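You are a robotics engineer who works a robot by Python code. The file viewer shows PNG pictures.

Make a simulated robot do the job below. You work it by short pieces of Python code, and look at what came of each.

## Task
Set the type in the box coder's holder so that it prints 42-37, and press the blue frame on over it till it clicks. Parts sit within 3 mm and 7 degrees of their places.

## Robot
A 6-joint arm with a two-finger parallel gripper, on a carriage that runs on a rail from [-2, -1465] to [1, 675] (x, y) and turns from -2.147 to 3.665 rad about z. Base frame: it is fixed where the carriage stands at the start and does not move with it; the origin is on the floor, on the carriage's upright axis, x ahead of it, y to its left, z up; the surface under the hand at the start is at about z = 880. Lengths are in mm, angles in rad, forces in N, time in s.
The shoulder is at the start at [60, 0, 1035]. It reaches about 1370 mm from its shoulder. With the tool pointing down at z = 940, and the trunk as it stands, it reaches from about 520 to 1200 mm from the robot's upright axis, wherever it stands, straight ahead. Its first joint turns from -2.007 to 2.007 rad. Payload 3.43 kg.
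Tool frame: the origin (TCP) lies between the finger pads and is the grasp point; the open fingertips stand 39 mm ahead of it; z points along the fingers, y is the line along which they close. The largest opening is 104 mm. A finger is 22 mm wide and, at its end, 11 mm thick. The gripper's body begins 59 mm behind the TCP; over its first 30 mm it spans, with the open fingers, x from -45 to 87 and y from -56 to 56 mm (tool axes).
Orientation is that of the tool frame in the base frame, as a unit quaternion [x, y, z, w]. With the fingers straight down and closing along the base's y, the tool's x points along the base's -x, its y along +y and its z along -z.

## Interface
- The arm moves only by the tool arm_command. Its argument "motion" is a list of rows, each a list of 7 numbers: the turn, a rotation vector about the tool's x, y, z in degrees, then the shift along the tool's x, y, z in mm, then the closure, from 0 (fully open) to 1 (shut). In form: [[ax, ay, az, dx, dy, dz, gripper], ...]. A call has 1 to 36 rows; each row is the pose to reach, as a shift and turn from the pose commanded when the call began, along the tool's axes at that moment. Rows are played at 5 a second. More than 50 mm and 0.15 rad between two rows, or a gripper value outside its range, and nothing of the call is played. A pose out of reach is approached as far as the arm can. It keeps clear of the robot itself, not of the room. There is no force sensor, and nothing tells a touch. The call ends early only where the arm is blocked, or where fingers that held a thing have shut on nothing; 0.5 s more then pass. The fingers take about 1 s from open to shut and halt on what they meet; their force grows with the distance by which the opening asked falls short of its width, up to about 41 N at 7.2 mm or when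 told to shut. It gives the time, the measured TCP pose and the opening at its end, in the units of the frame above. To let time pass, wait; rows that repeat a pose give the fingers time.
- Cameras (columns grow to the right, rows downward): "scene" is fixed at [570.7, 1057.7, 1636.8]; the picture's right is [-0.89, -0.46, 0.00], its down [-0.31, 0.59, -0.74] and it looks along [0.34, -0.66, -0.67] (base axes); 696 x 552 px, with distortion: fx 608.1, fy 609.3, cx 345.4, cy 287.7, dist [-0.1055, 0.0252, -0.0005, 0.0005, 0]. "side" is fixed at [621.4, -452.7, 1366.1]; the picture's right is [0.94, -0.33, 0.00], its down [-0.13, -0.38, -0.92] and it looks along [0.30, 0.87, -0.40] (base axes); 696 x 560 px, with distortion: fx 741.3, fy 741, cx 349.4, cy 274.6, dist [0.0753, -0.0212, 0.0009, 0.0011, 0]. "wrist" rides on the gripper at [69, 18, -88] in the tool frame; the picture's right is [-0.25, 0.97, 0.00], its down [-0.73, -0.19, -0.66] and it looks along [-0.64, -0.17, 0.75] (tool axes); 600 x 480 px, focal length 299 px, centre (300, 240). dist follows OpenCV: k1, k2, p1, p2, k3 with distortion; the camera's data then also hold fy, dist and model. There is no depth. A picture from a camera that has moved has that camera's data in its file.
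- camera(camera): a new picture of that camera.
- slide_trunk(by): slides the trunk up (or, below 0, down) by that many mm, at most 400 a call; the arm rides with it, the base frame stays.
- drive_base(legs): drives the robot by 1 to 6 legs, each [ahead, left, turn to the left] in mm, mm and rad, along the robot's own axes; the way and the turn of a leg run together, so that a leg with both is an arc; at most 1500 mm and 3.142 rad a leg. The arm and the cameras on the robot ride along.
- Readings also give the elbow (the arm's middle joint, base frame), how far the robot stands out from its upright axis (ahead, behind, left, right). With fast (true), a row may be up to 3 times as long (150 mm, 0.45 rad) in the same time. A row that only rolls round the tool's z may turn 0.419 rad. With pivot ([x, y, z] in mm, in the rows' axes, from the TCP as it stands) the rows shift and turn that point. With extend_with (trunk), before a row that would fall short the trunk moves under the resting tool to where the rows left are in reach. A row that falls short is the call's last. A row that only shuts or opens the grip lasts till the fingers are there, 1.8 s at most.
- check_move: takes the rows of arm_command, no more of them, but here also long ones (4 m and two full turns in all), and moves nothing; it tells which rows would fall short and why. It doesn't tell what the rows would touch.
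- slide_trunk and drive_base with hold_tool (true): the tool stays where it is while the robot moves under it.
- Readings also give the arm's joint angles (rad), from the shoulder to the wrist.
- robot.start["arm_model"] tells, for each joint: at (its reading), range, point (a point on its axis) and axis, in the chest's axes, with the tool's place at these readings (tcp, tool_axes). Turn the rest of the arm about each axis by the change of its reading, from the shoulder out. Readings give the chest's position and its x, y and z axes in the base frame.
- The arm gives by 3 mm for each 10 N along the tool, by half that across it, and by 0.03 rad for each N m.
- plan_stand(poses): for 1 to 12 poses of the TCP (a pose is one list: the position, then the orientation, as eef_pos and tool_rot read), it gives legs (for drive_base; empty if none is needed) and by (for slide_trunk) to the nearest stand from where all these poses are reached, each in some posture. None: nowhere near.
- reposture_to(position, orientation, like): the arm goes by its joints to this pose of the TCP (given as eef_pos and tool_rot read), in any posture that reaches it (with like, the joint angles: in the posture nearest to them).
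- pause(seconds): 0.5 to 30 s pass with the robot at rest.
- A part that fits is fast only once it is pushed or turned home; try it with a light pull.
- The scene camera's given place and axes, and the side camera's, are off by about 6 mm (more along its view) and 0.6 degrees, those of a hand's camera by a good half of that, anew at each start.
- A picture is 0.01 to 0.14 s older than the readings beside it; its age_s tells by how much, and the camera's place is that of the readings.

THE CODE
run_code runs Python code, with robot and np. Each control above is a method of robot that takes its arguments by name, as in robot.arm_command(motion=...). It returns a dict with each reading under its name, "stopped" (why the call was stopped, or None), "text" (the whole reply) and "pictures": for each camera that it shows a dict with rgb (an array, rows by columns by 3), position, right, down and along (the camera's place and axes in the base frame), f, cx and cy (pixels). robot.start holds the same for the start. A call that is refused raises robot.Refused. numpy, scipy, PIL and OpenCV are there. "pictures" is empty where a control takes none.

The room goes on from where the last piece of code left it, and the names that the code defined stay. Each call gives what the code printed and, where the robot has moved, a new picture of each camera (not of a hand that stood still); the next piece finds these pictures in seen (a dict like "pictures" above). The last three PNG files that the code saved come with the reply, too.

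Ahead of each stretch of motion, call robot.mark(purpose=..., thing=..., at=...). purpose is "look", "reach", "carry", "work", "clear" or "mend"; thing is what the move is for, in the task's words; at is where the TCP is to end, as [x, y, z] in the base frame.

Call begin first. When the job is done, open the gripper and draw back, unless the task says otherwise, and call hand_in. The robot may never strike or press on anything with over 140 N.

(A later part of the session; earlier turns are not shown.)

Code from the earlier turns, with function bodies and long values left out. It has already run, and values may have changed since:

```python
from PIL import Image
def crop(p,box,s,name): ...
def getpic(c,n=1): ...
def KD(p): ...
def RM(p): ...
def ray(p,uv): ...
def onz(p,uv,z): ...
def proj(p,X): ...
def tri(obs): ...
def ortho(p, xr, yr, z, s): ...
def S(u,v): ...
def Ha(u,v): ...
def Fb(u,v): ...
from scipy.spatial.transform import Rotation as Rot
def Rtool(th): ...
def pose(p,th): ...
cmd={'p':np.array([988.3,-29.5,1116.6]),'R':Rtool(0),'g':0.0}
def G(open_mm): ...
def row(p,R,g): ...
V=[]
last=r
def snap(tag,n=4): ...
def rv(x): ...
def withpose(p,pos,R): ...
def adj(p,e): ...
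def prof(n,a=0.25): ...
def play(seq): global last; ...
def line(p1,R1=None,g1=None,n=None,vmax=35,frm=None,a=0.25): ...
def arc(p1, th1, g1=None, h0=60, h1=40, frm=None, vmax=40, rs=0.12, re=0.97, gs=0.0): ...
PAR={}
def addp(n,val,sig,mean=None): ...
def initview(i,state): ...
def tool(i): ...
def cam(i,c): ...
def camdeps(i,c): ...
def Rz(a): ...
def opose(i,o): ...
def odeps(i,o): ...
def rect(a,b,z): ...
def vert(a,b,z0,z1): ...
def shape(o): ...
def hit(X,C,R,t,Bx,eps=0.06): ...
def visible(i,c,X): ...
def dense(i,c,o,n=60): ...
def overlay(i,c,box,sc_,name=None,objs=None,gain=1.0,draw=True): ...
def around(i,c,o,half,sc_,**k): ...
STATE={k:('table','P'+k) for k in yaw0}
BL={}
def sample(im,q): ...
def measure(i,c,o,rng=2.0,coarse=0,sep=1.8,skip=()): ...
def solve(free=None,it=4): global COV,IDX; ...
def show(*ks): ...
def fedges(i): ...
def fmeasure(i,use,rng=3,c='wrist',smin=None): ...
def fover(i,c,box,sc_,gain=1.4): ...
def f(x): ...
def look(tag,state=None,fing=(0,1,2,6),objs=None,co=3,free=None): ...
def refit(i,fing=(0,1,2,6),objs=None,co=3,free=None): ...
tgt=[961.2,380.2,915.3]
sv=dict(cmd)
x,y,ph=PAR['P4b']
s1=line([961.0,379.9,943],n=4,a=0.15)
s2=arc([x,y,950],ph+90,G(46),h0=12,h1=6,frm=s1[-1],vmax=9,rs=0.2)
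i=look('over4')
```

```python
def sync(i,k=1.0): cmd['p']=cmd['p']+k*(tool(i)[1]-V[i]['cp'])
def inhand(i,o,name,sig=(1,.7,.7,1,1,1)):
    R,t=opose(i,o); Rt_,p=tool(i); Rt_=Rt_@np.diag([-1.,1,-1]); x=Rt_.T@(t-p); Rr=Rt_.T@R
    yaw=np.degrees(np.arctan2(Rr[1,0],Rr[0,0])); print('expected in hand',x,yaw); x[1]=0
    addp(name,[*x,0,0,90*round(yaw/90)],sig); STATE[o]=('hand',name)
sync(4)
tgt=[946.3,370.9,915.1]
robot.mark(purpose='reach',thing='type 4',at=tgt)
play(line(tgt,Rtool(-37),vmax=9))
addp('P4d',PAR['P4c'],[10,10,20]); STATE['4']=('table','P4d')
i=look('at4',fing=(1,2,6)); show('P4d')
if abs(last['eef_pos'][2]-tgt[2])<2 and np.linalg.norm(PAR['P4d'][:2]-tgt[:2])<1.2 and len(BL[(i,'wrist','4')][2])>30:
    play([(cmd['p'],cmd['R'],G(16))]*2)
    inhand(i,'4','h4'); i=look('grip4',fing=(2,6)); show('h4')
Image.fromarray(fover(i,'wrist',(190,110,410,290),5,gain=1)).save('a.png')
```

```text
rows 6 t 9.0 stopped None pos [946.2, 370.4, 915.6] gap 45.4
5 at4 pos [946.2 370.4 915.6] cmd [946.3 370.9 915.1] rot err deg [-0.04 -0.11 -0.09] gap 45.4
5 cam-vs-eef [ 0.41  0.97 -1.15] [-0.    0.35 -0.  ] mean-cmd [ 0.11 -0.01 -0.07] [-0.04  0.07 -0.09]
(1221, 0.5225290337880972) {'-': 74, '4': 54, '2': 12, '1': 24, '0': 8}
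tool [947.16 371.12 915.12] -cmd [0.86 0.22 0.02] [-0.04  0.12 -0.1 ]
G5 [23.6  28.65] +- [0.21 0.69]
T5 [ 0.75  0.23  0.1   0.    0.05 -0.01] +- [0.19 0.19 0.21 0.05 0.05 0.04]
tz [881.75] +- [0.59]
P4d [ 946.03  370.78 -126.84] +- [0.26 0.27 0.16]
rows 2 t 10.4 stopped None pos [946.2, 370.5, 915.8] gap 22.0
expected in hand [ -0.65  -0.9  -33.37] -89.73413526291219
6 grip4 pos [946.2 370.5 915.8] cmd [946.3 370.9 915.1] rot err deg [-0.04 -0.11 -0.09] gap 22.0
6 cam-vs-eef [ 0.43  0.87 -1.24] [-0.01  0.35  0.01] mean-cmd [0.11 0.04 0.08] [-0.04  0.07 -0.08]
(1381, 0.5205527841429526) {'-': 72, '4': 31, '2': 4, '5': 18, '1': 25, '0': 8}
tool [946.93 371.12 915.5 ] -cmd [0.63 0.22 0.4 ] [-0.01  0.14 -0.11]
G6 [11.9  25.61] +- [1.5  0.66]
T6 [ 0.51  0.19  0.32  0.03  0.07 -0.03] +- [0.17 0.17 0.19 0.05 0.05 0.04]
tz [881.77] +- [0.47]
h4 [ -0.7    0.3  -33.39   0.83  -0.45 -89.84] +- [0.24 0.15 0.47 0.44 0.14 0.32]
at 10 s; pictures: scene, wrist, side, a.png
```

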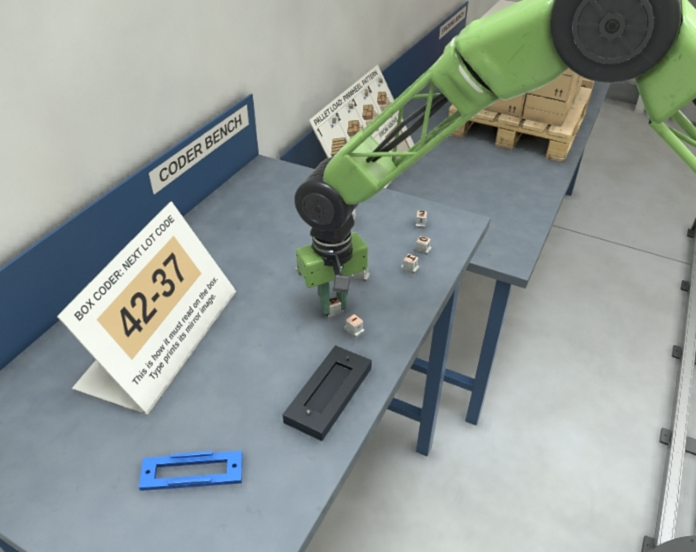

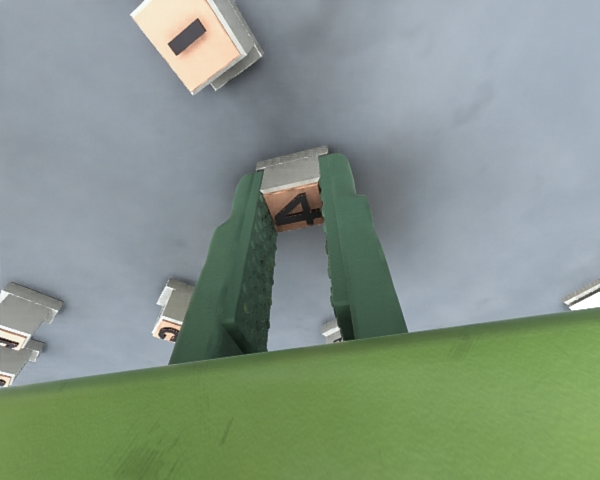

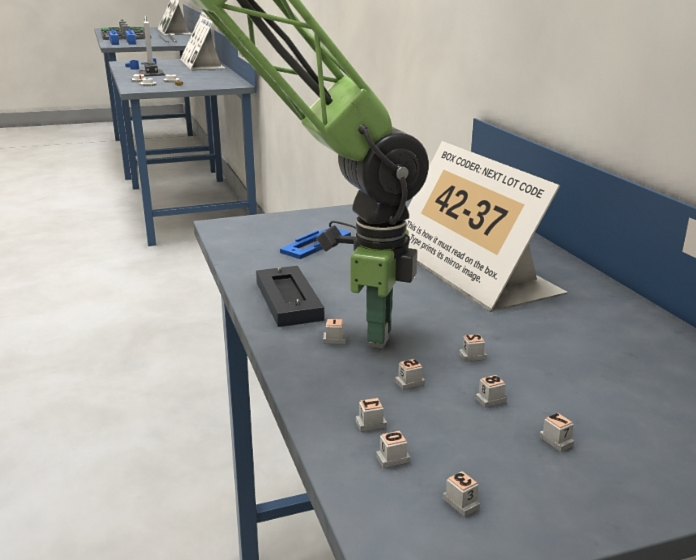

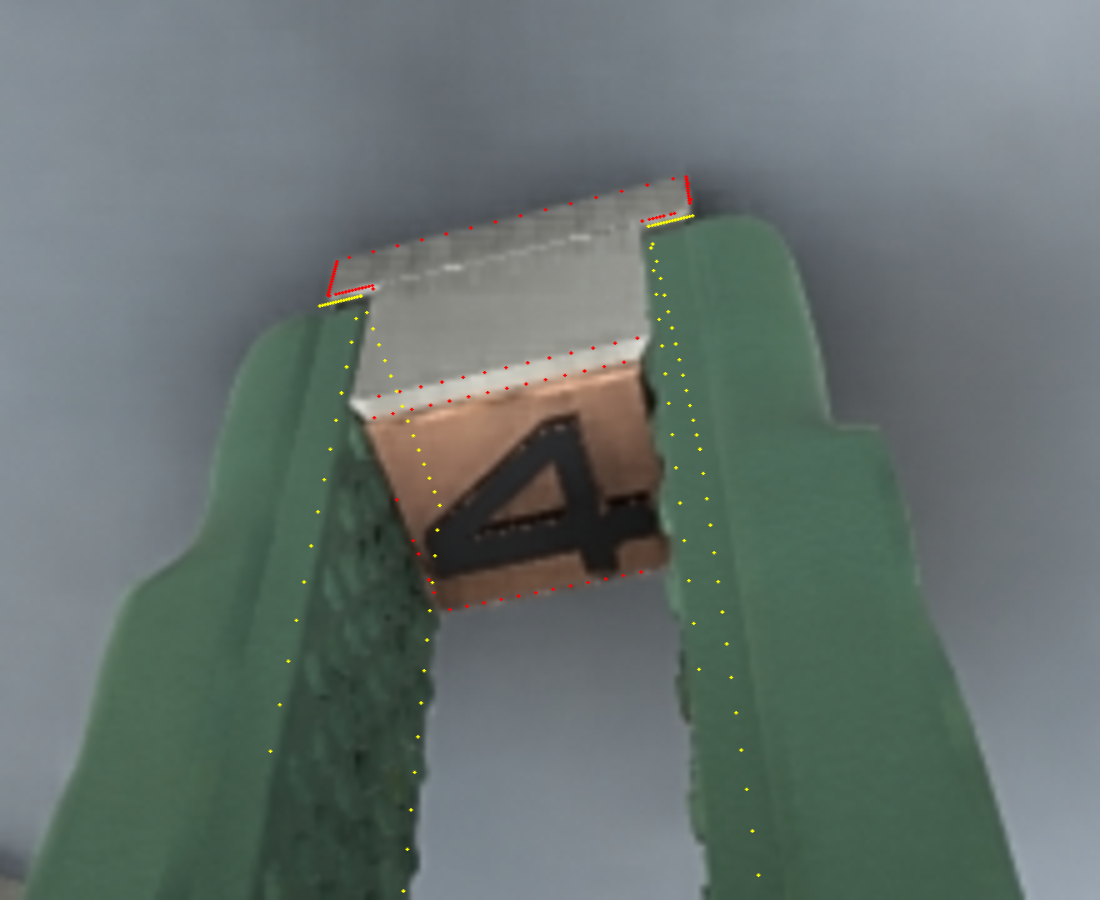

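```python
def hpt(x,y,z):
    H=PAR['H']; return np.array([H[0],H[1],PAR['tz'][0]+PAR['hd'][2]])+Rz(H[2])@[x,y,z]
show('H','hd')
tgt=hpt(0,-39.3,33.4+10)
robot.mark(purpose='carry',thing='type 4',at=[float(a) for a in hpt(0,-39.3,27)])
sq=arc(tgt,90+PAR['H'][2],h0=85,h1=55,rs=0.1,re=0.88,vmax=25)
print(np.array([[*p,np.degrees(np.arctan2(-R[0,1],R[1,1]))] for p,R,g in sq]))
play(sq)
addp('h4b',PAR['h4'],[1,.7,.7,1,1,1]); STATE['4']=('hand','h4b')
i=look('hover4',fing=(),co=5); show('h4b','H','hd','E_wrist')
overlay(i,'wrist',(170,40,430,300),4,'a.png',gain=1.5)
overlay(i,'wrist',(170,40,430,300),4,'b.png',gain=1.8,draw=False)
```

```text
H [865.15 539.37  -1.78] +- [0.4  0.55 0.12]
hd [33.94 80.32 20.63 15.41 50.03  6.71 60.5 ] +- [0.1  0.21 0.19 0.19 0.36 0.41 2.  ]
[[946.26 370.97 918.5  -37.  ]
 [945.61 371.99 928.14 -37.  ]
 [943.79 374.84 939.02 -34.08]
 [941.36 378.65 947.57 -26.59]
 [937.89 384.09 955.9  -18.44]
 [933.75 390.58 963.02 -10.32]
 [929.08 397.92 968.99  -2.15]
 [924.04 405.81 973.83   6.  ]
 [918.78 414.06 977.6   14.12]
 [913.28 422.69 980.45  22.33]
 [907.71 431.43 982.36  30.49]
 [902.09 440.24 983.4   38.61]
 [896.4  449.16 983.57  46.79]
 [890.75 458.03 982.84  54.95]
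 [885.2  466.74 981.14  63.05]
 [879.74 475.3  978.3   71.2 ]
 [874.52 483.48 974.1   79.39]
 [870.2  490.27 968.77  86.86]
 [865.5  497.63 958.19  88.22]
 [864.03 499.95 948.95  88.22]
 [863.93 500.09 945.8   88.22]]
rows 21 t 15.1 stopped None pos [864.0, 500.2, 946.4] gap 22.0
7 hover4 pos [864.  500.2 946.4] cmd [863.93 500.09 945.8 ] rot err deg [ 0.08  0.08 -0.33] gap 22.0
7 cam-vs-eef [ 0.84 -0.71 -0.06] [-0.07 -0.15 -0.1 ] mean-cmd [ 0.48 -0.25  0.57] [ 0.05  0.01 -0.38]
(1482, 0.5470829879544867) {'4': 29, 'H': 72}
tool [863.99 499.72 946.81] -cmd [ 0.06 -0.37  1.01] [ 0.36 -0.06 -0.39]
G7 [11.9  24.09] +- [1.5 4. ]
T7 [-0.42 -0.12  0.43  0.31 -0.06 -0.01] +- [0.28 0.34 0.26 0.07 0.09 0.07]
tz [881.81] +- [0.4]
h4b [ -0.78   0.23 -33.51   0.42  -0.21 -89.99] +- [0.21 0.13 0.43 0.27 0.16 0.25]
H [865.31 538.99  -1.77] +- [0.3  0.37 0.09]
hd [33.74 79.86 21.46 15.3  50.03  7.4  60.5 ] +- [0.07 0.19 0.17 0.07 0.25 0.24 2.  ]
E_wrist [1.04 1.88 6.44 0.01 0.05 0.03] +- [0.16 0.24 0.38 0.04 0.06 0.05]
at 15 s; pictures: scene, wrist, side, a.png, b.png
```

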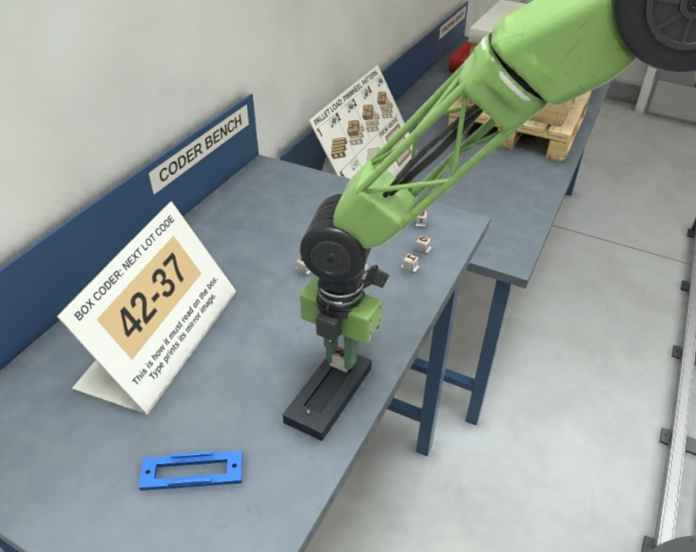

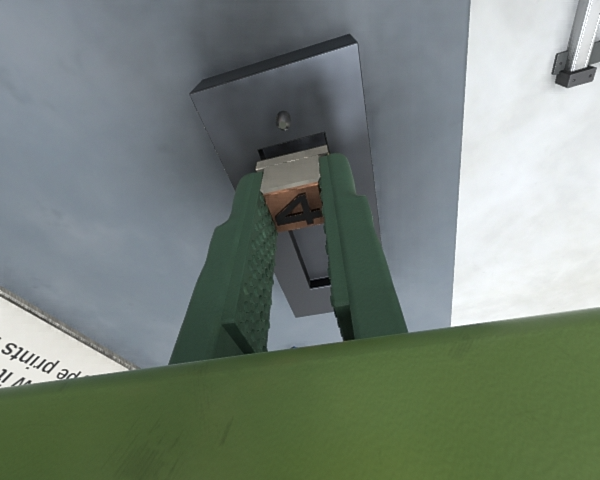

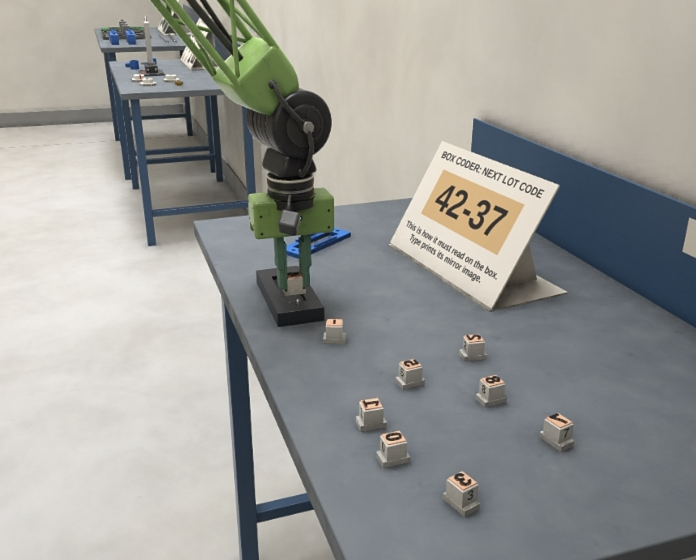

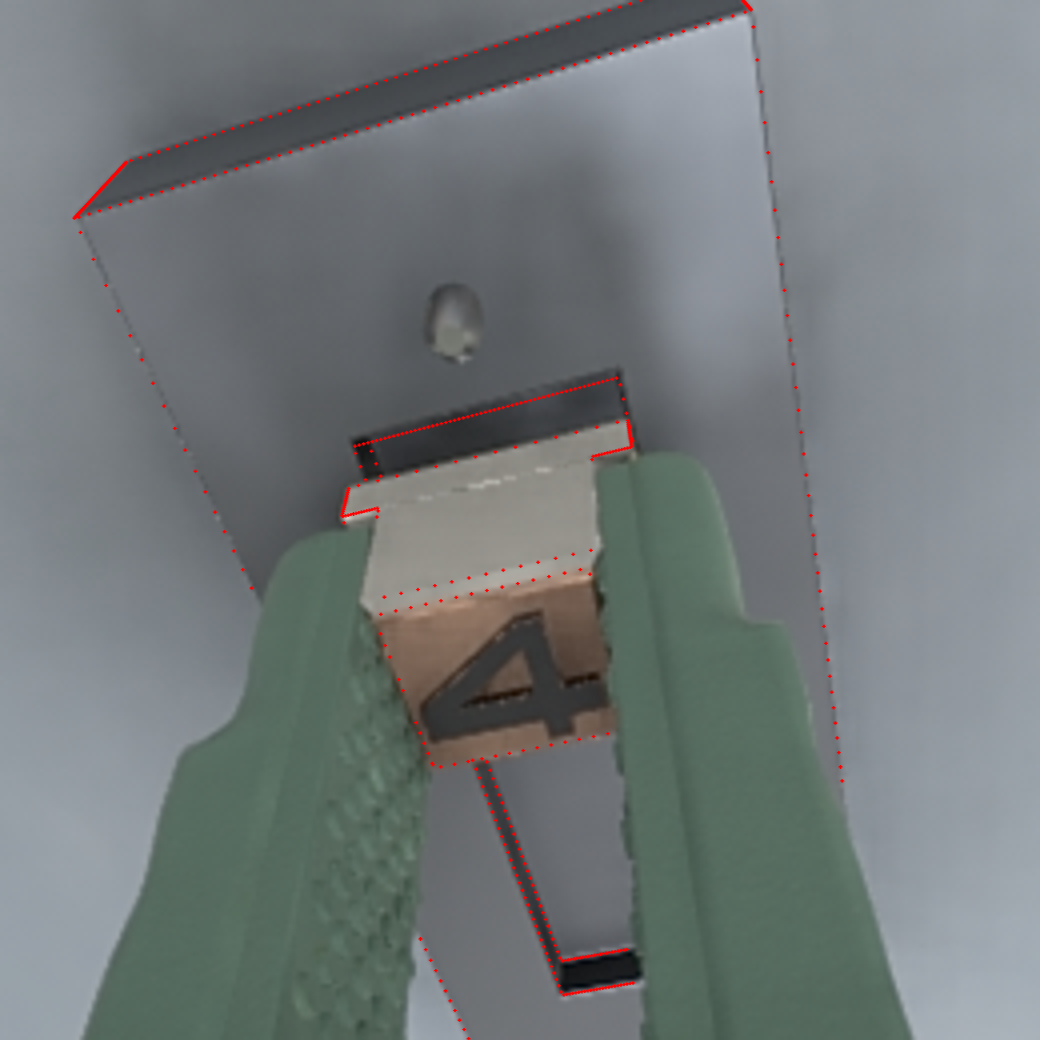

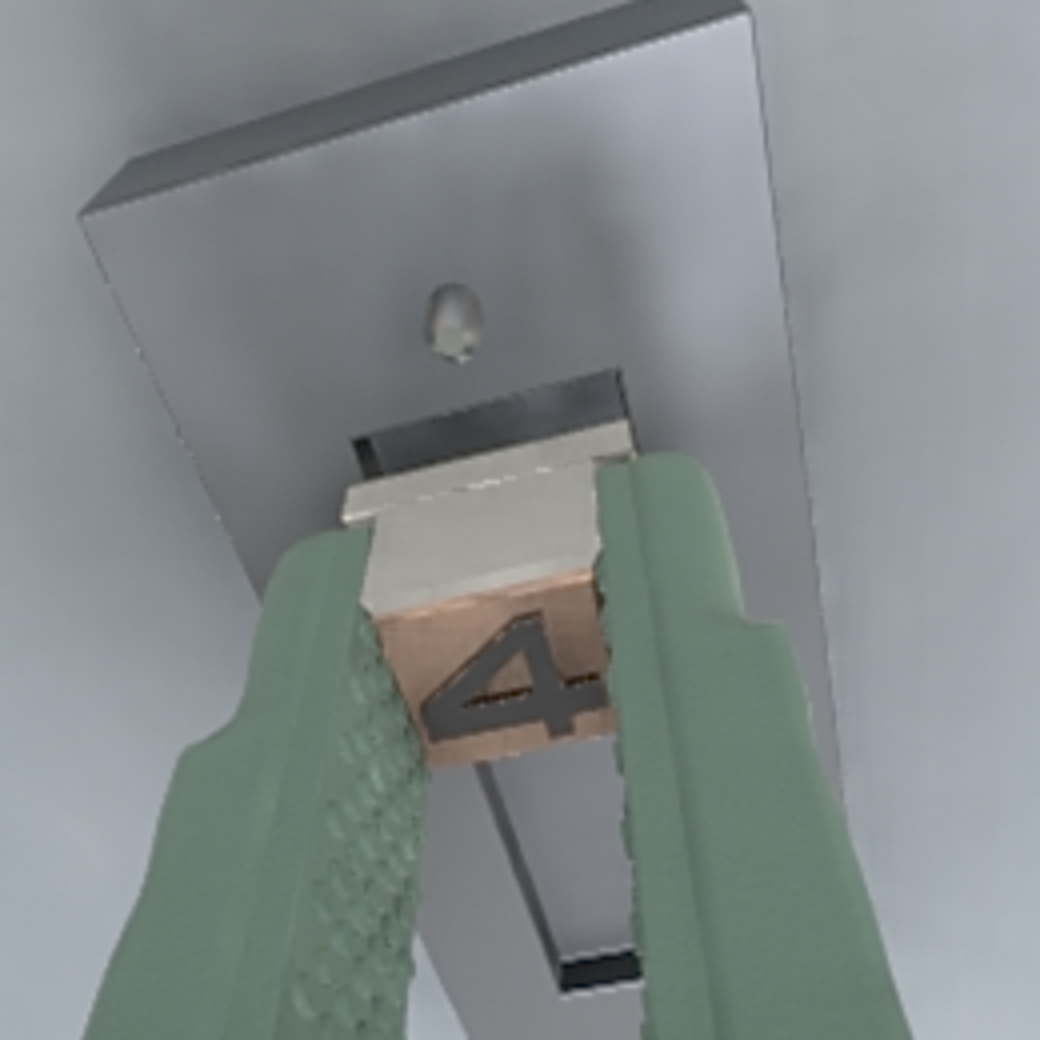

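```python
for rg in(3.5,2.5,1.5):
    measure(7,'wrist','H',rng=rg); measure(7,'wrist','4',rng=1.5)
    for c in('side','scene'): measure(7,c,'4',rng=1.5); measure(0,c,'H',rng=1.5)
    print(solve())
def rel(i,o):
    R,t=opose(i,o); Rh=Rz(PAR['H'][2]); x=Rh.T@(t-hpt(0,0,0)); Rr=Rh.T@R
    if Rr[0,0]<0: Rr=Rr@Rz(180)
    return x,Rot.from_matrix(Rr).as_rotvec(degrees=True)
show('h4b','H','hd','E_wrist','T7','tz','pd'); print(rel(7,'4'), tool(7)[1]-V[7]['cp'])
def edgeres(key):
    b=BL[key]; r=b[1]()/b[2][:,5]; e=b[2][:,0].astype(int)
    print(key,{int(k):(round(float(np.median(r[e==k])),2),int((e==k).sum())) for k in np.unique(e)})
for key in[(7,'wrist','H'),(7,'wrist','4'),(0,'side','H'),(0,'scene','H'),(5,'wrist','-'),(5,'wrist','4'),(4,'wrist','4')]: edgeres(key)
overlay(7,'wrist',(245,100,345,190),11,'a.png',gain=1.7)
overlay(7,'wrist',(245,100,345,190),11,'b.png',gain=1.7,draw=False)
overlay(5,'wrist',(125,0,275,105),7,'c.png')
```

```text
(1501, 0.535437067359101)
(1498, 0.5295449295089945)
(1499, 0.53028536893109)
h4b [ -0.93   0.25 -33.15   0.84  -0.36 -89.76] +- [0.2  0.12 0.41 0.35 0.15 0.27]
H [865.3  538.91  -1.76] +- [0.3  0.36 0.09]
hd [33.73 79.68 21.67 15.39 50.91  8.   60.5 ] +- [0.07 0.18 0.17 0.07 0.15 0.2  2.  ]
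E_wrist [ 1.03  1.85  6.66 -0.    0.05  0.03] +- [0.16 0.24 0.38 0.04 0.06 0.05]
T7 [-0.4  -0.07  0.59  0.27 -0.04 -0.02] +- [0.28 0.34 0.24 0.07 0.09 0.07]
tz [881.58] +- [0.4]
pd [15.13  9.88 11.12  6.48 24.67  9.87  9.15 26.25] +- [0.02 0.02 0.02 0.05 0.05 0.02 0.02 0.05]
(array([ -0.32, -39.91,  10.56]), array([ 0.68,  0.82, -0.17])) [ 0.08 -0.32  1.16]
(7, 'wrist', 'H') {0: (0.01, 3), 1: (-0.2, 16), 2: (0.26, 14), 3: (0.09, 11), 6: (-0.49, 12), 9: (-0.18, 1), 11: (-0.05, 1), 12: (1.21, 1), 13: (0.8, 1), 14: (0.01, 5), 15: (-0.17, 6), 16: (-0.05, 1), 19: (0.21, 5)}
(7, 'wrist', '4') {1: (0.23, 1), 2: (-0.09, 9), 7: (-1.51, 1), 9: (0.51, 1), 11: (0.33, 1), 13: (0.02, 1), 20: (0.05, 5), 22: (-0.32, 3), 24: (-0.12, 6), 25: (0.03, 2)}
(0, 'side', 'H') {0: (0.24, 2), 1: (0.2, 3), 2: (-0.8, 3), 3: (0.02, 4), 5: (-0.05, 4), 6: (-0.27, 3), 9: (-0.0, 1), 10: (0.01, 1), 11: (0.29, 1), 12: (0.76, 1), 13: (-0.1, 2), 14: (0.24, 2), 15: (0.01, 2), 16: (-0.11, 1), 19: (-0.04, 2)}
(0, 'scene', 'H') {0: (-0.37, 3), 1: (-0.2, 7), 2: (0.07, 3), 3: (-0.03, 7), 4: (0.02, 3), 5: (0.06, 7), 8: (0.05, 1), 11: (-0.18, 1), 12: (0.19, 2), 13: (-0.19, 4), 14: (0.7, 1), 15: (-0.05, 4), 18: (-0.07, 1), 19: (-0.11, 4)}
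(5, 'wrist', '-') {0: (0.04, 7), 4: (0.09, 7), 6: (-0.2, 1), 7: (0.08, 1), 14: (-0.11, 1), 18: (-0.02, 7), 19: (0.7, 1), 20: (0.19, 13), 21: (-0.11, 8), 22: (0.41, 7), 23: (-1.0, 2), 24: (-0.02, 11), 25: (0.09, 8)}
(5, 'wrist', '4') {2: (-0.06, 8), 4: (0.07, 1), 5: (-0.18, 1), 7: (0.2, 1), 8: (-0.32, 1), 9: (-0.15, 1), 11: (0.13, 1), 12: (0.03, 1), 13: (0.21, 1), 15: (0.33, 3), 16: (-0.09, 1), 17: (-0.02, 1), 19: (0.14, 3), 20: (0.01, 7), 21: (-0.04, 3), 22: (-0.32, 6), 23: (0.08, 5), 24: (0.01, 6), 25: (-0.35, 3)}
(4, 'wrist', '4') {1: (0.14, 4), 2: (0.06, 6), 4: (0.1, 3), 5: (-0.03, 4), 7: (0.11, 1), 8: (-0.01, 1), 9: (-0.31, 1), 11: (-0.17, 1), 12: (-0.23, 1), 15: (0.19, 2), 19: (-0.77, 3), 20: (-0.06, 6), 21: (-0.11, 4), 22: (-0.15, 5), 23: (-0.32, 4), 24: (-0.04, 5), 25: (-0.27, 3)}
at 15 s; pictures: a.png, b.png, c.png
```

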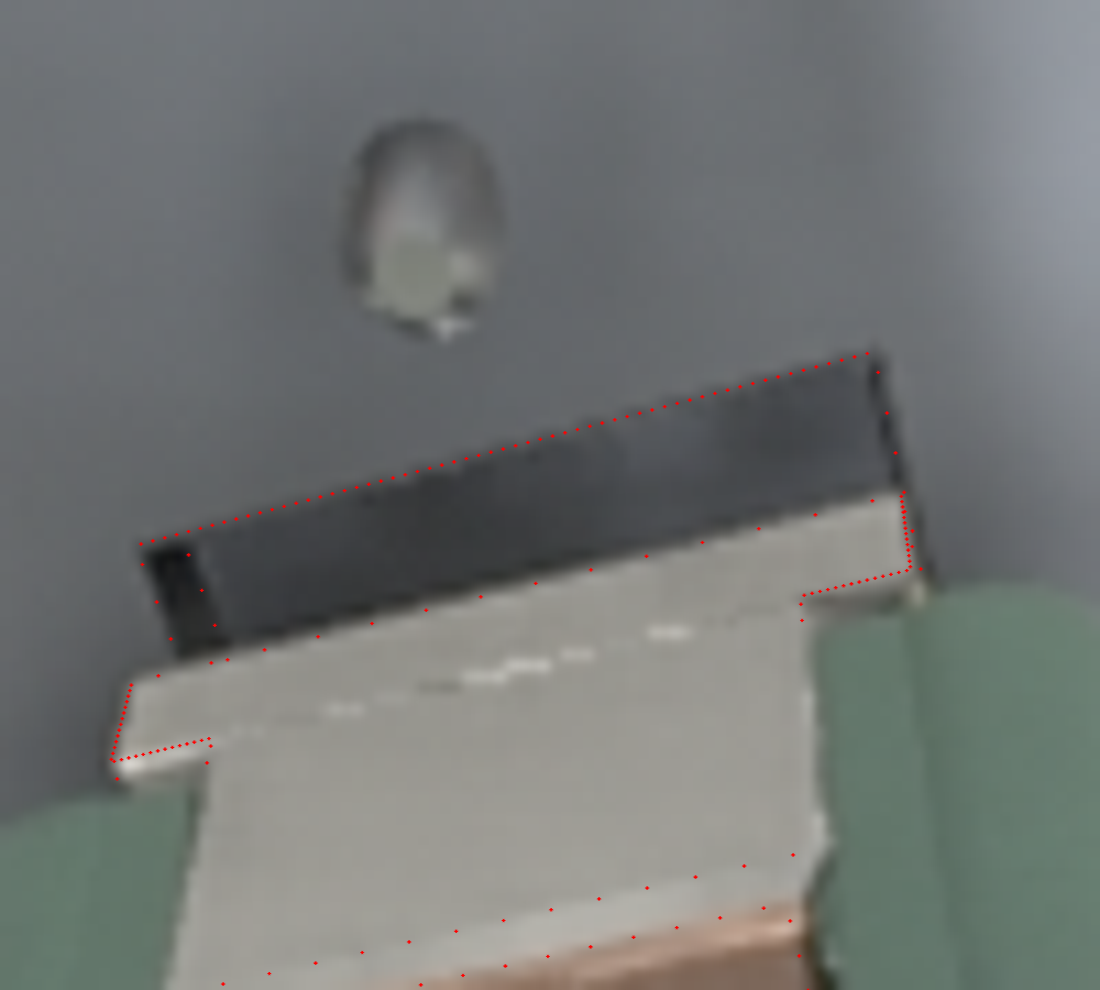

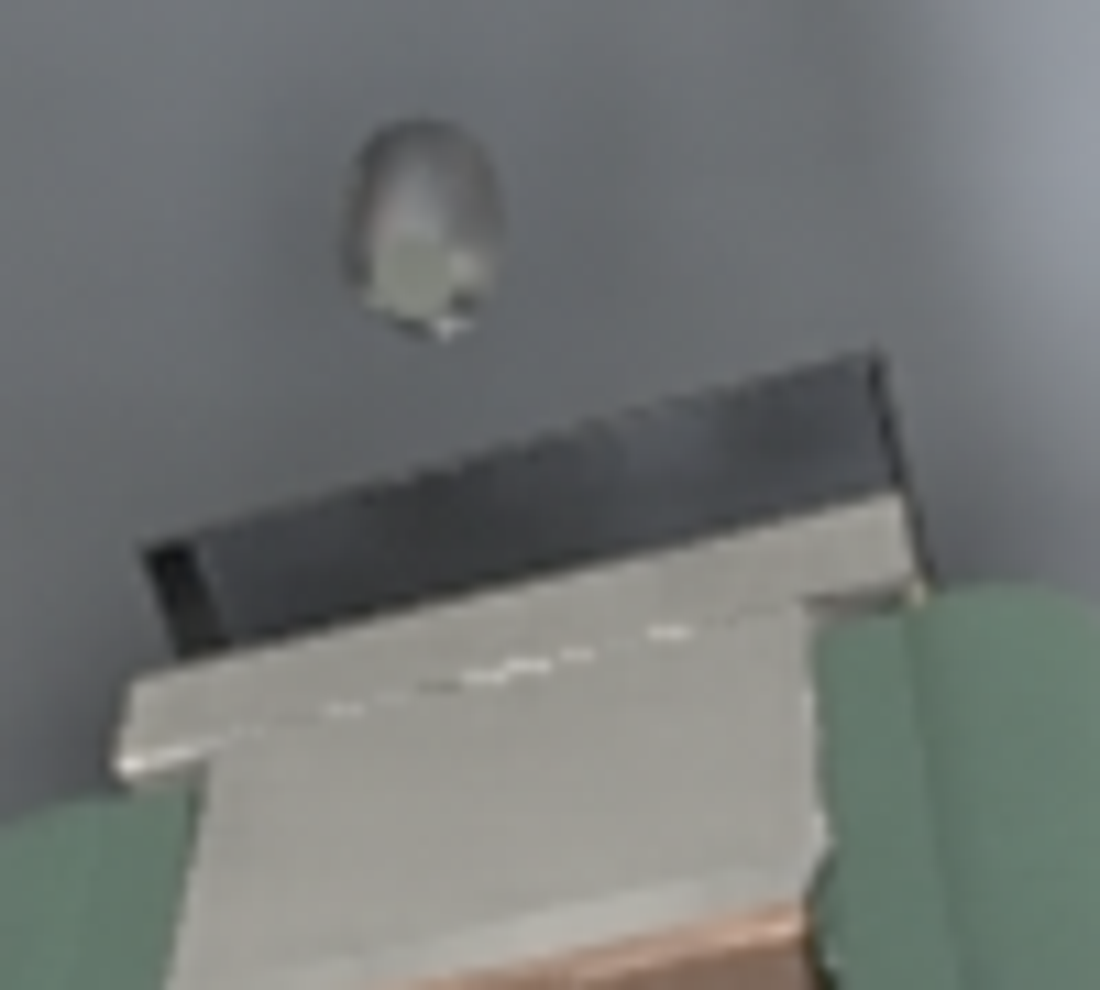

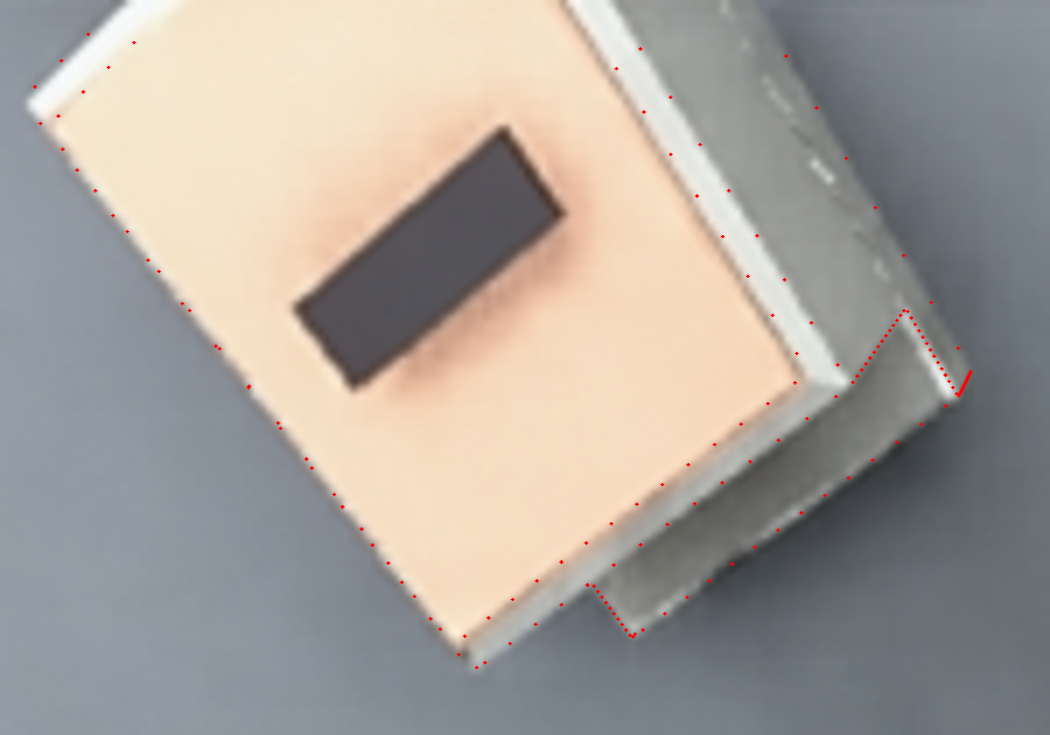

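```python
def hmove(d,dyaw=0,dtilt=(0,0),**k):
    Rh=Rz(PAR['H'][2]); frm=k.get('frm') or (cmd['p'],cmd['R'],cmd['g'])
    return line(frm[0]+Rh@np.array(d,float),rv(Rh@[dtilt[0],dtilt[1],dyaw])@frm[1],**k)
play(hmove([0.2,0.2,-9.3],0.25,n=3))
i=look('rim4',fing=(),co=2)
for c in('side','scene'): measure(i,c,'4',rng=1.5)
solve(); show('h4b','H','hd','E_wrist'); print(rel(i,'4')); edgeres((i,'wrist','H'))
overlay(i,'wrist',(245,100,345,190),11,'a.png',gain=1.7)
overlay(i,'wrist',(245,100,345,190),11,'b.png',gain=1.7,draw=False)
```

```text
rows 3 t 15.9 stopped None pos [864.4, 500.9, 937.2] gap 22.0
8 rim4 pos [864.4 500.9 937.2] cmd [864.14 500.29 936.5 ] rot err deg [ 0.08  0.08 -0.09] gap 22.0
8 cam-vs-eef [ 0.62 -0.53  0.9 ] [-0.1  -0.12  0.07] mean-cmd [0.57 0.35 1.15] [ 0.03  0.02 -0.06]
(1613, 0.5640306297107128) {'4': 31, 'H': 83}
tool [864.49 500.29 937.97] -cmd [0.35 0.01 1.47] [ 0.27 -0.04 -0.08]
G8 [11.9  24.09] +- [1.5 4. ]
T8 [-0.22 -0.34  0.32  0.24 -0.06 -0.02] +- [0.23 0.26 0.21 0.06 0.09 0.06]
tz [881.53] +- [0.39]
h4b [ -1.01   0.29 -33.04   0.79  -0.44 -89.81] +- [0.18 0.1  0.38 0.3  0.11 0.21]
H [865.26 538.69  -1.76] +- [0.25 0.31 0.08]
hd [33.56 79.33 22.36 15.32 50.68  8.13 60.5 ] +- [0.07 0.17 0.14 0.05 0.13 0.15 2.  ]
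E_wrist [1.04 1.75 6.59 0.04 0.05 0.02] +- [0.16 0.23 0.36 0.04 0.06 0.05]
(array([  0.13, -39.25,   1.09]), array([0.71, 0.76, 0.35]))
(8, 'wrist', 'H') {0: (0.05, 3), 1: (-0.17, 16), 2: (0.16, 15), 3: (0.12, 12), 6: (-0.23, 13), 9: (-0.25, 1), 11: (-0.11, 1), 12: (1.31, 1), 13: (1.2, 1), 14: (0.08, 6), 15: (-0.15, 7), 16: (-0.21, 1), 19: (0.23, 6)}
at 16 s; pictures: scene, wrist, side, a.png, b.png
```

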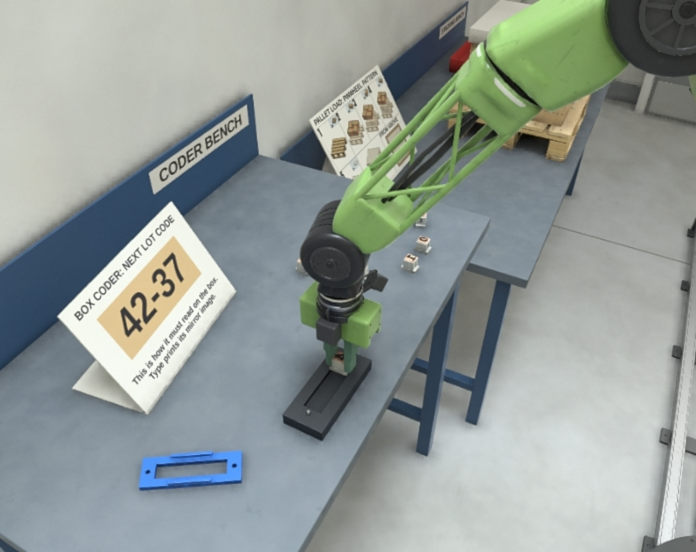

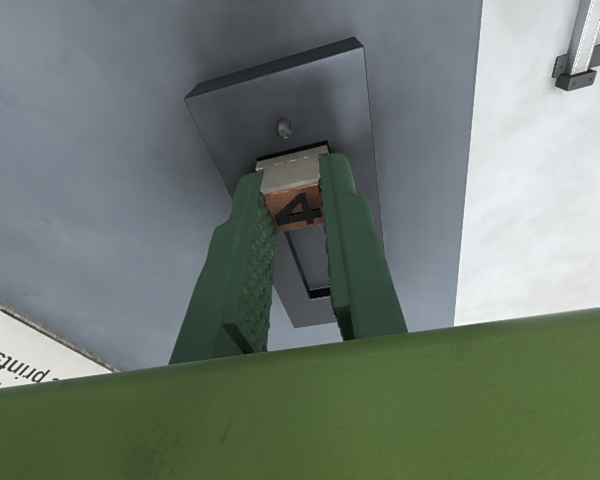

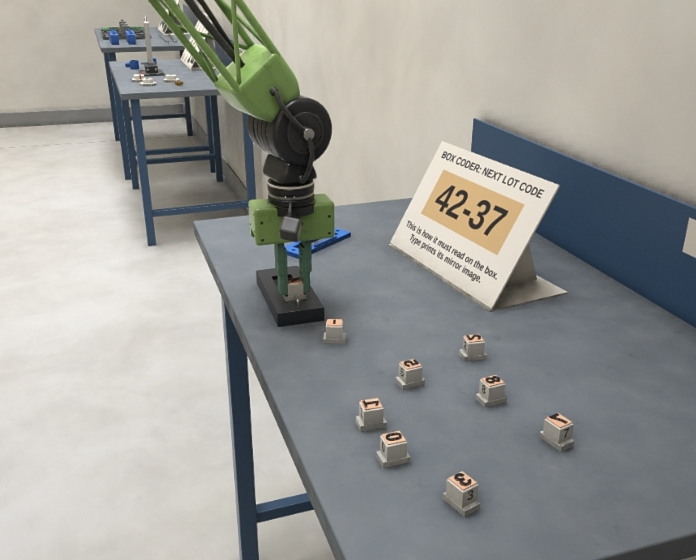

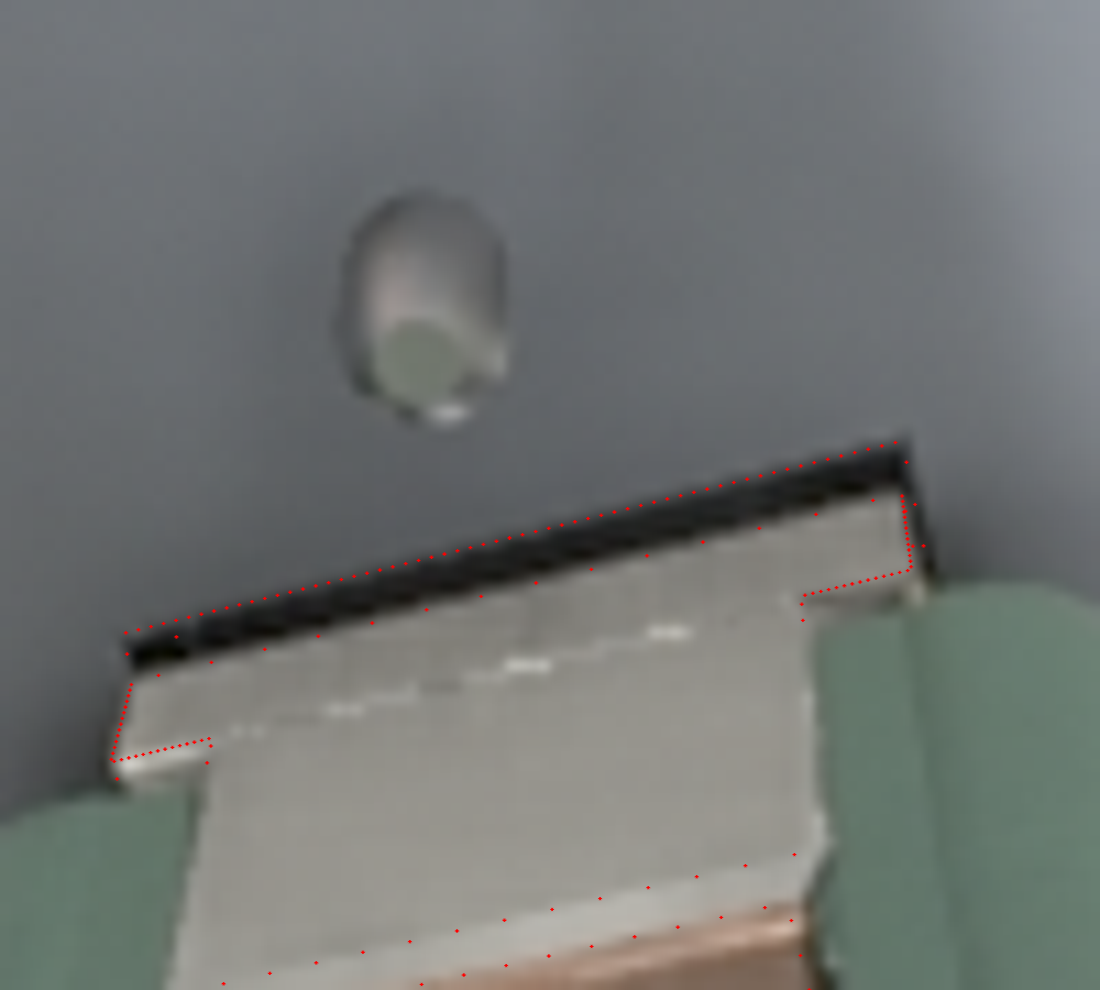

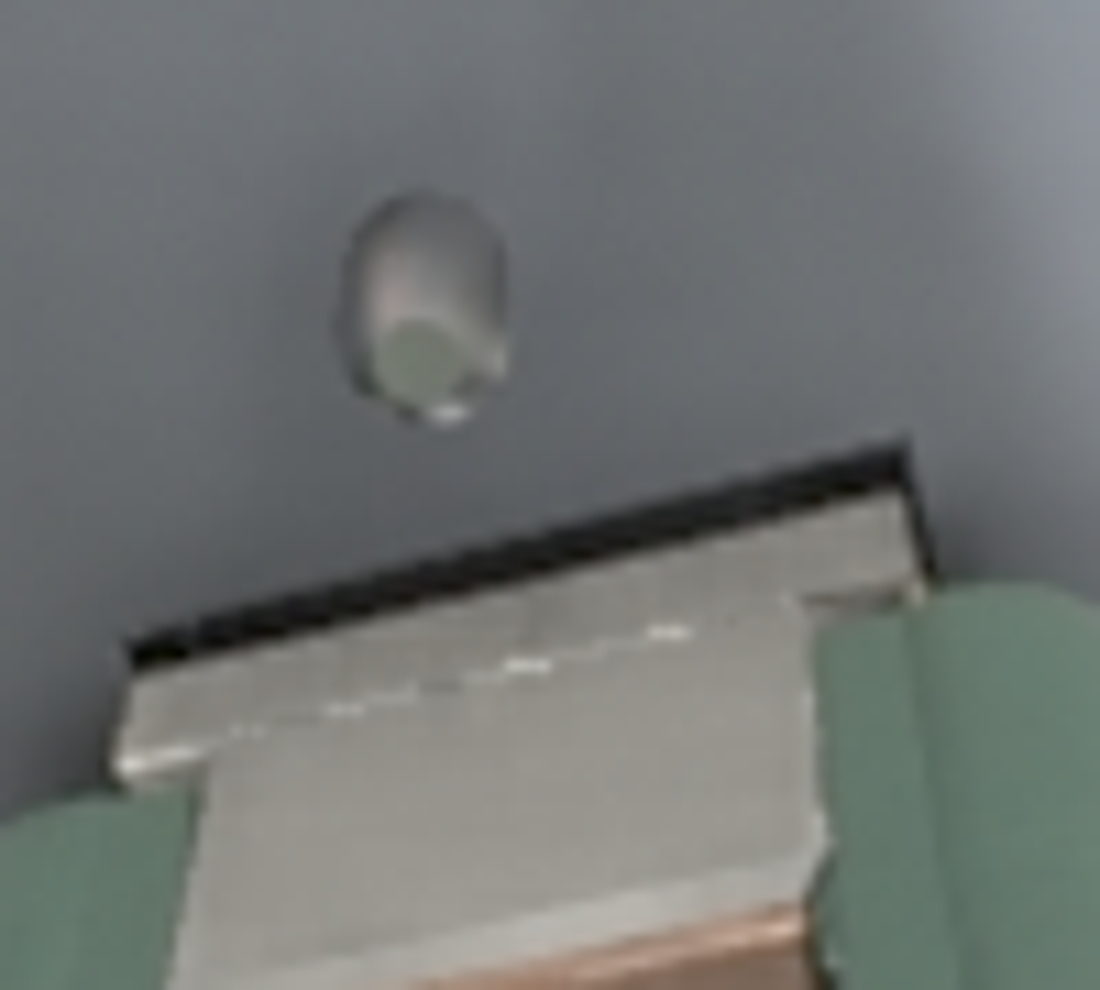

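```python
s1=hmove([0,0,-4.0],-0.1,n=2); s2=hmove([0,-0.7,-3.6],n=2,frm=s1[-1])
play(s1+s2)
addp('h4c',PAR['h4b'],[1,.7,.4,1,1,1]); STATE['4']=('hand','h4c')
i=look('in4',fing=(),co=2)
for c in('side','scene'): measure(i,c,'4',rng=1.5)
solve(); show('h4b','h4c','H','hd','E_wrist'); print(rel(i,'4')); edgeres((i,'wrist','H'))
overlay(i,'wrist',(245,110,345,200),11,'a.png',gain=1.7,draw=False)
Image.fromarray(np.hstack([around(i,c,'4',30,10,gain=1.5) for c in('side','scene')])).save('b.png')
```

```text
rows 4 t 16.9 stopped None pos [864.9, 500.0, 929.6] gap 22.0
9 in4 pos [864.9 500.  929.6] cmd [864.12 499.59 928.9 ] rot err deg [0.08 0.08 0.01] gap 22.0
9 cam-vs-eef [-0.01  1.62 -0.07] [-0.05 -0.05  0.01] mean-cmd [0.78 1.22 0.67] [0.06 0.05 0.01]
(1724, 0.5458764723763636) {'4': 20, 'H': 88}
tool [864.84 500.49 929.84] -cmd [0.72 0.91 0.94] [0.2  0.03 0.04]
G9 [11.9  24.09] +- [1.5 4. ]
T9 [-0.06 -0.32  0.27  0.14 -0.02  0.03] +- [0.2  0.22 0.19 0.06 0.09 0.06]
tz [881.31] +- [0.34]
h4b [ -0.97   0.28 -33.19   0.79  -0.46 -89.81] +- [0.18 0.1  0.34 0.3  0.11 0.21]
h4c [ -1.21   0.41 -32.84   0.45  -0.42 -89.95] +- [0.25 0.35 0.32 0.77 0.27 0.47]
H [865.25 538.61  -1.77] +- [0.22 0.29 0.08]
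hd [33.49 79.14 22.63 15.3  50.65  8.22 60.5 ] +- [0.06 0.17 0.13 0.05 0.13 0.13 2.  ]
E_wrist [1.03 1.64 6.71 0.06 0.05 0.02] +- [0.15 0.21 0.32 0.04 0.06 0.05]
(array([  0.34, -39.22,  -6.94]), array([0.62, 0.49, 0.23]))
(9, 'wrist', 'H') {0: (0.01, 3), 1: (-0.06, 17), 2: (0.14, 16), 3: (-0.05, 13), 6: (-0.11, 14), 9: (-0.38, 2), 11: (-0.24, 1), 12: (1.35, 1), 14: (-0.54, 6), 15: (-0.13, 8), 16: (-0.33, 1), 19: (0.14, 6)}
at 17 s; pictures: scene, wrist, side, a.png, b.png
```

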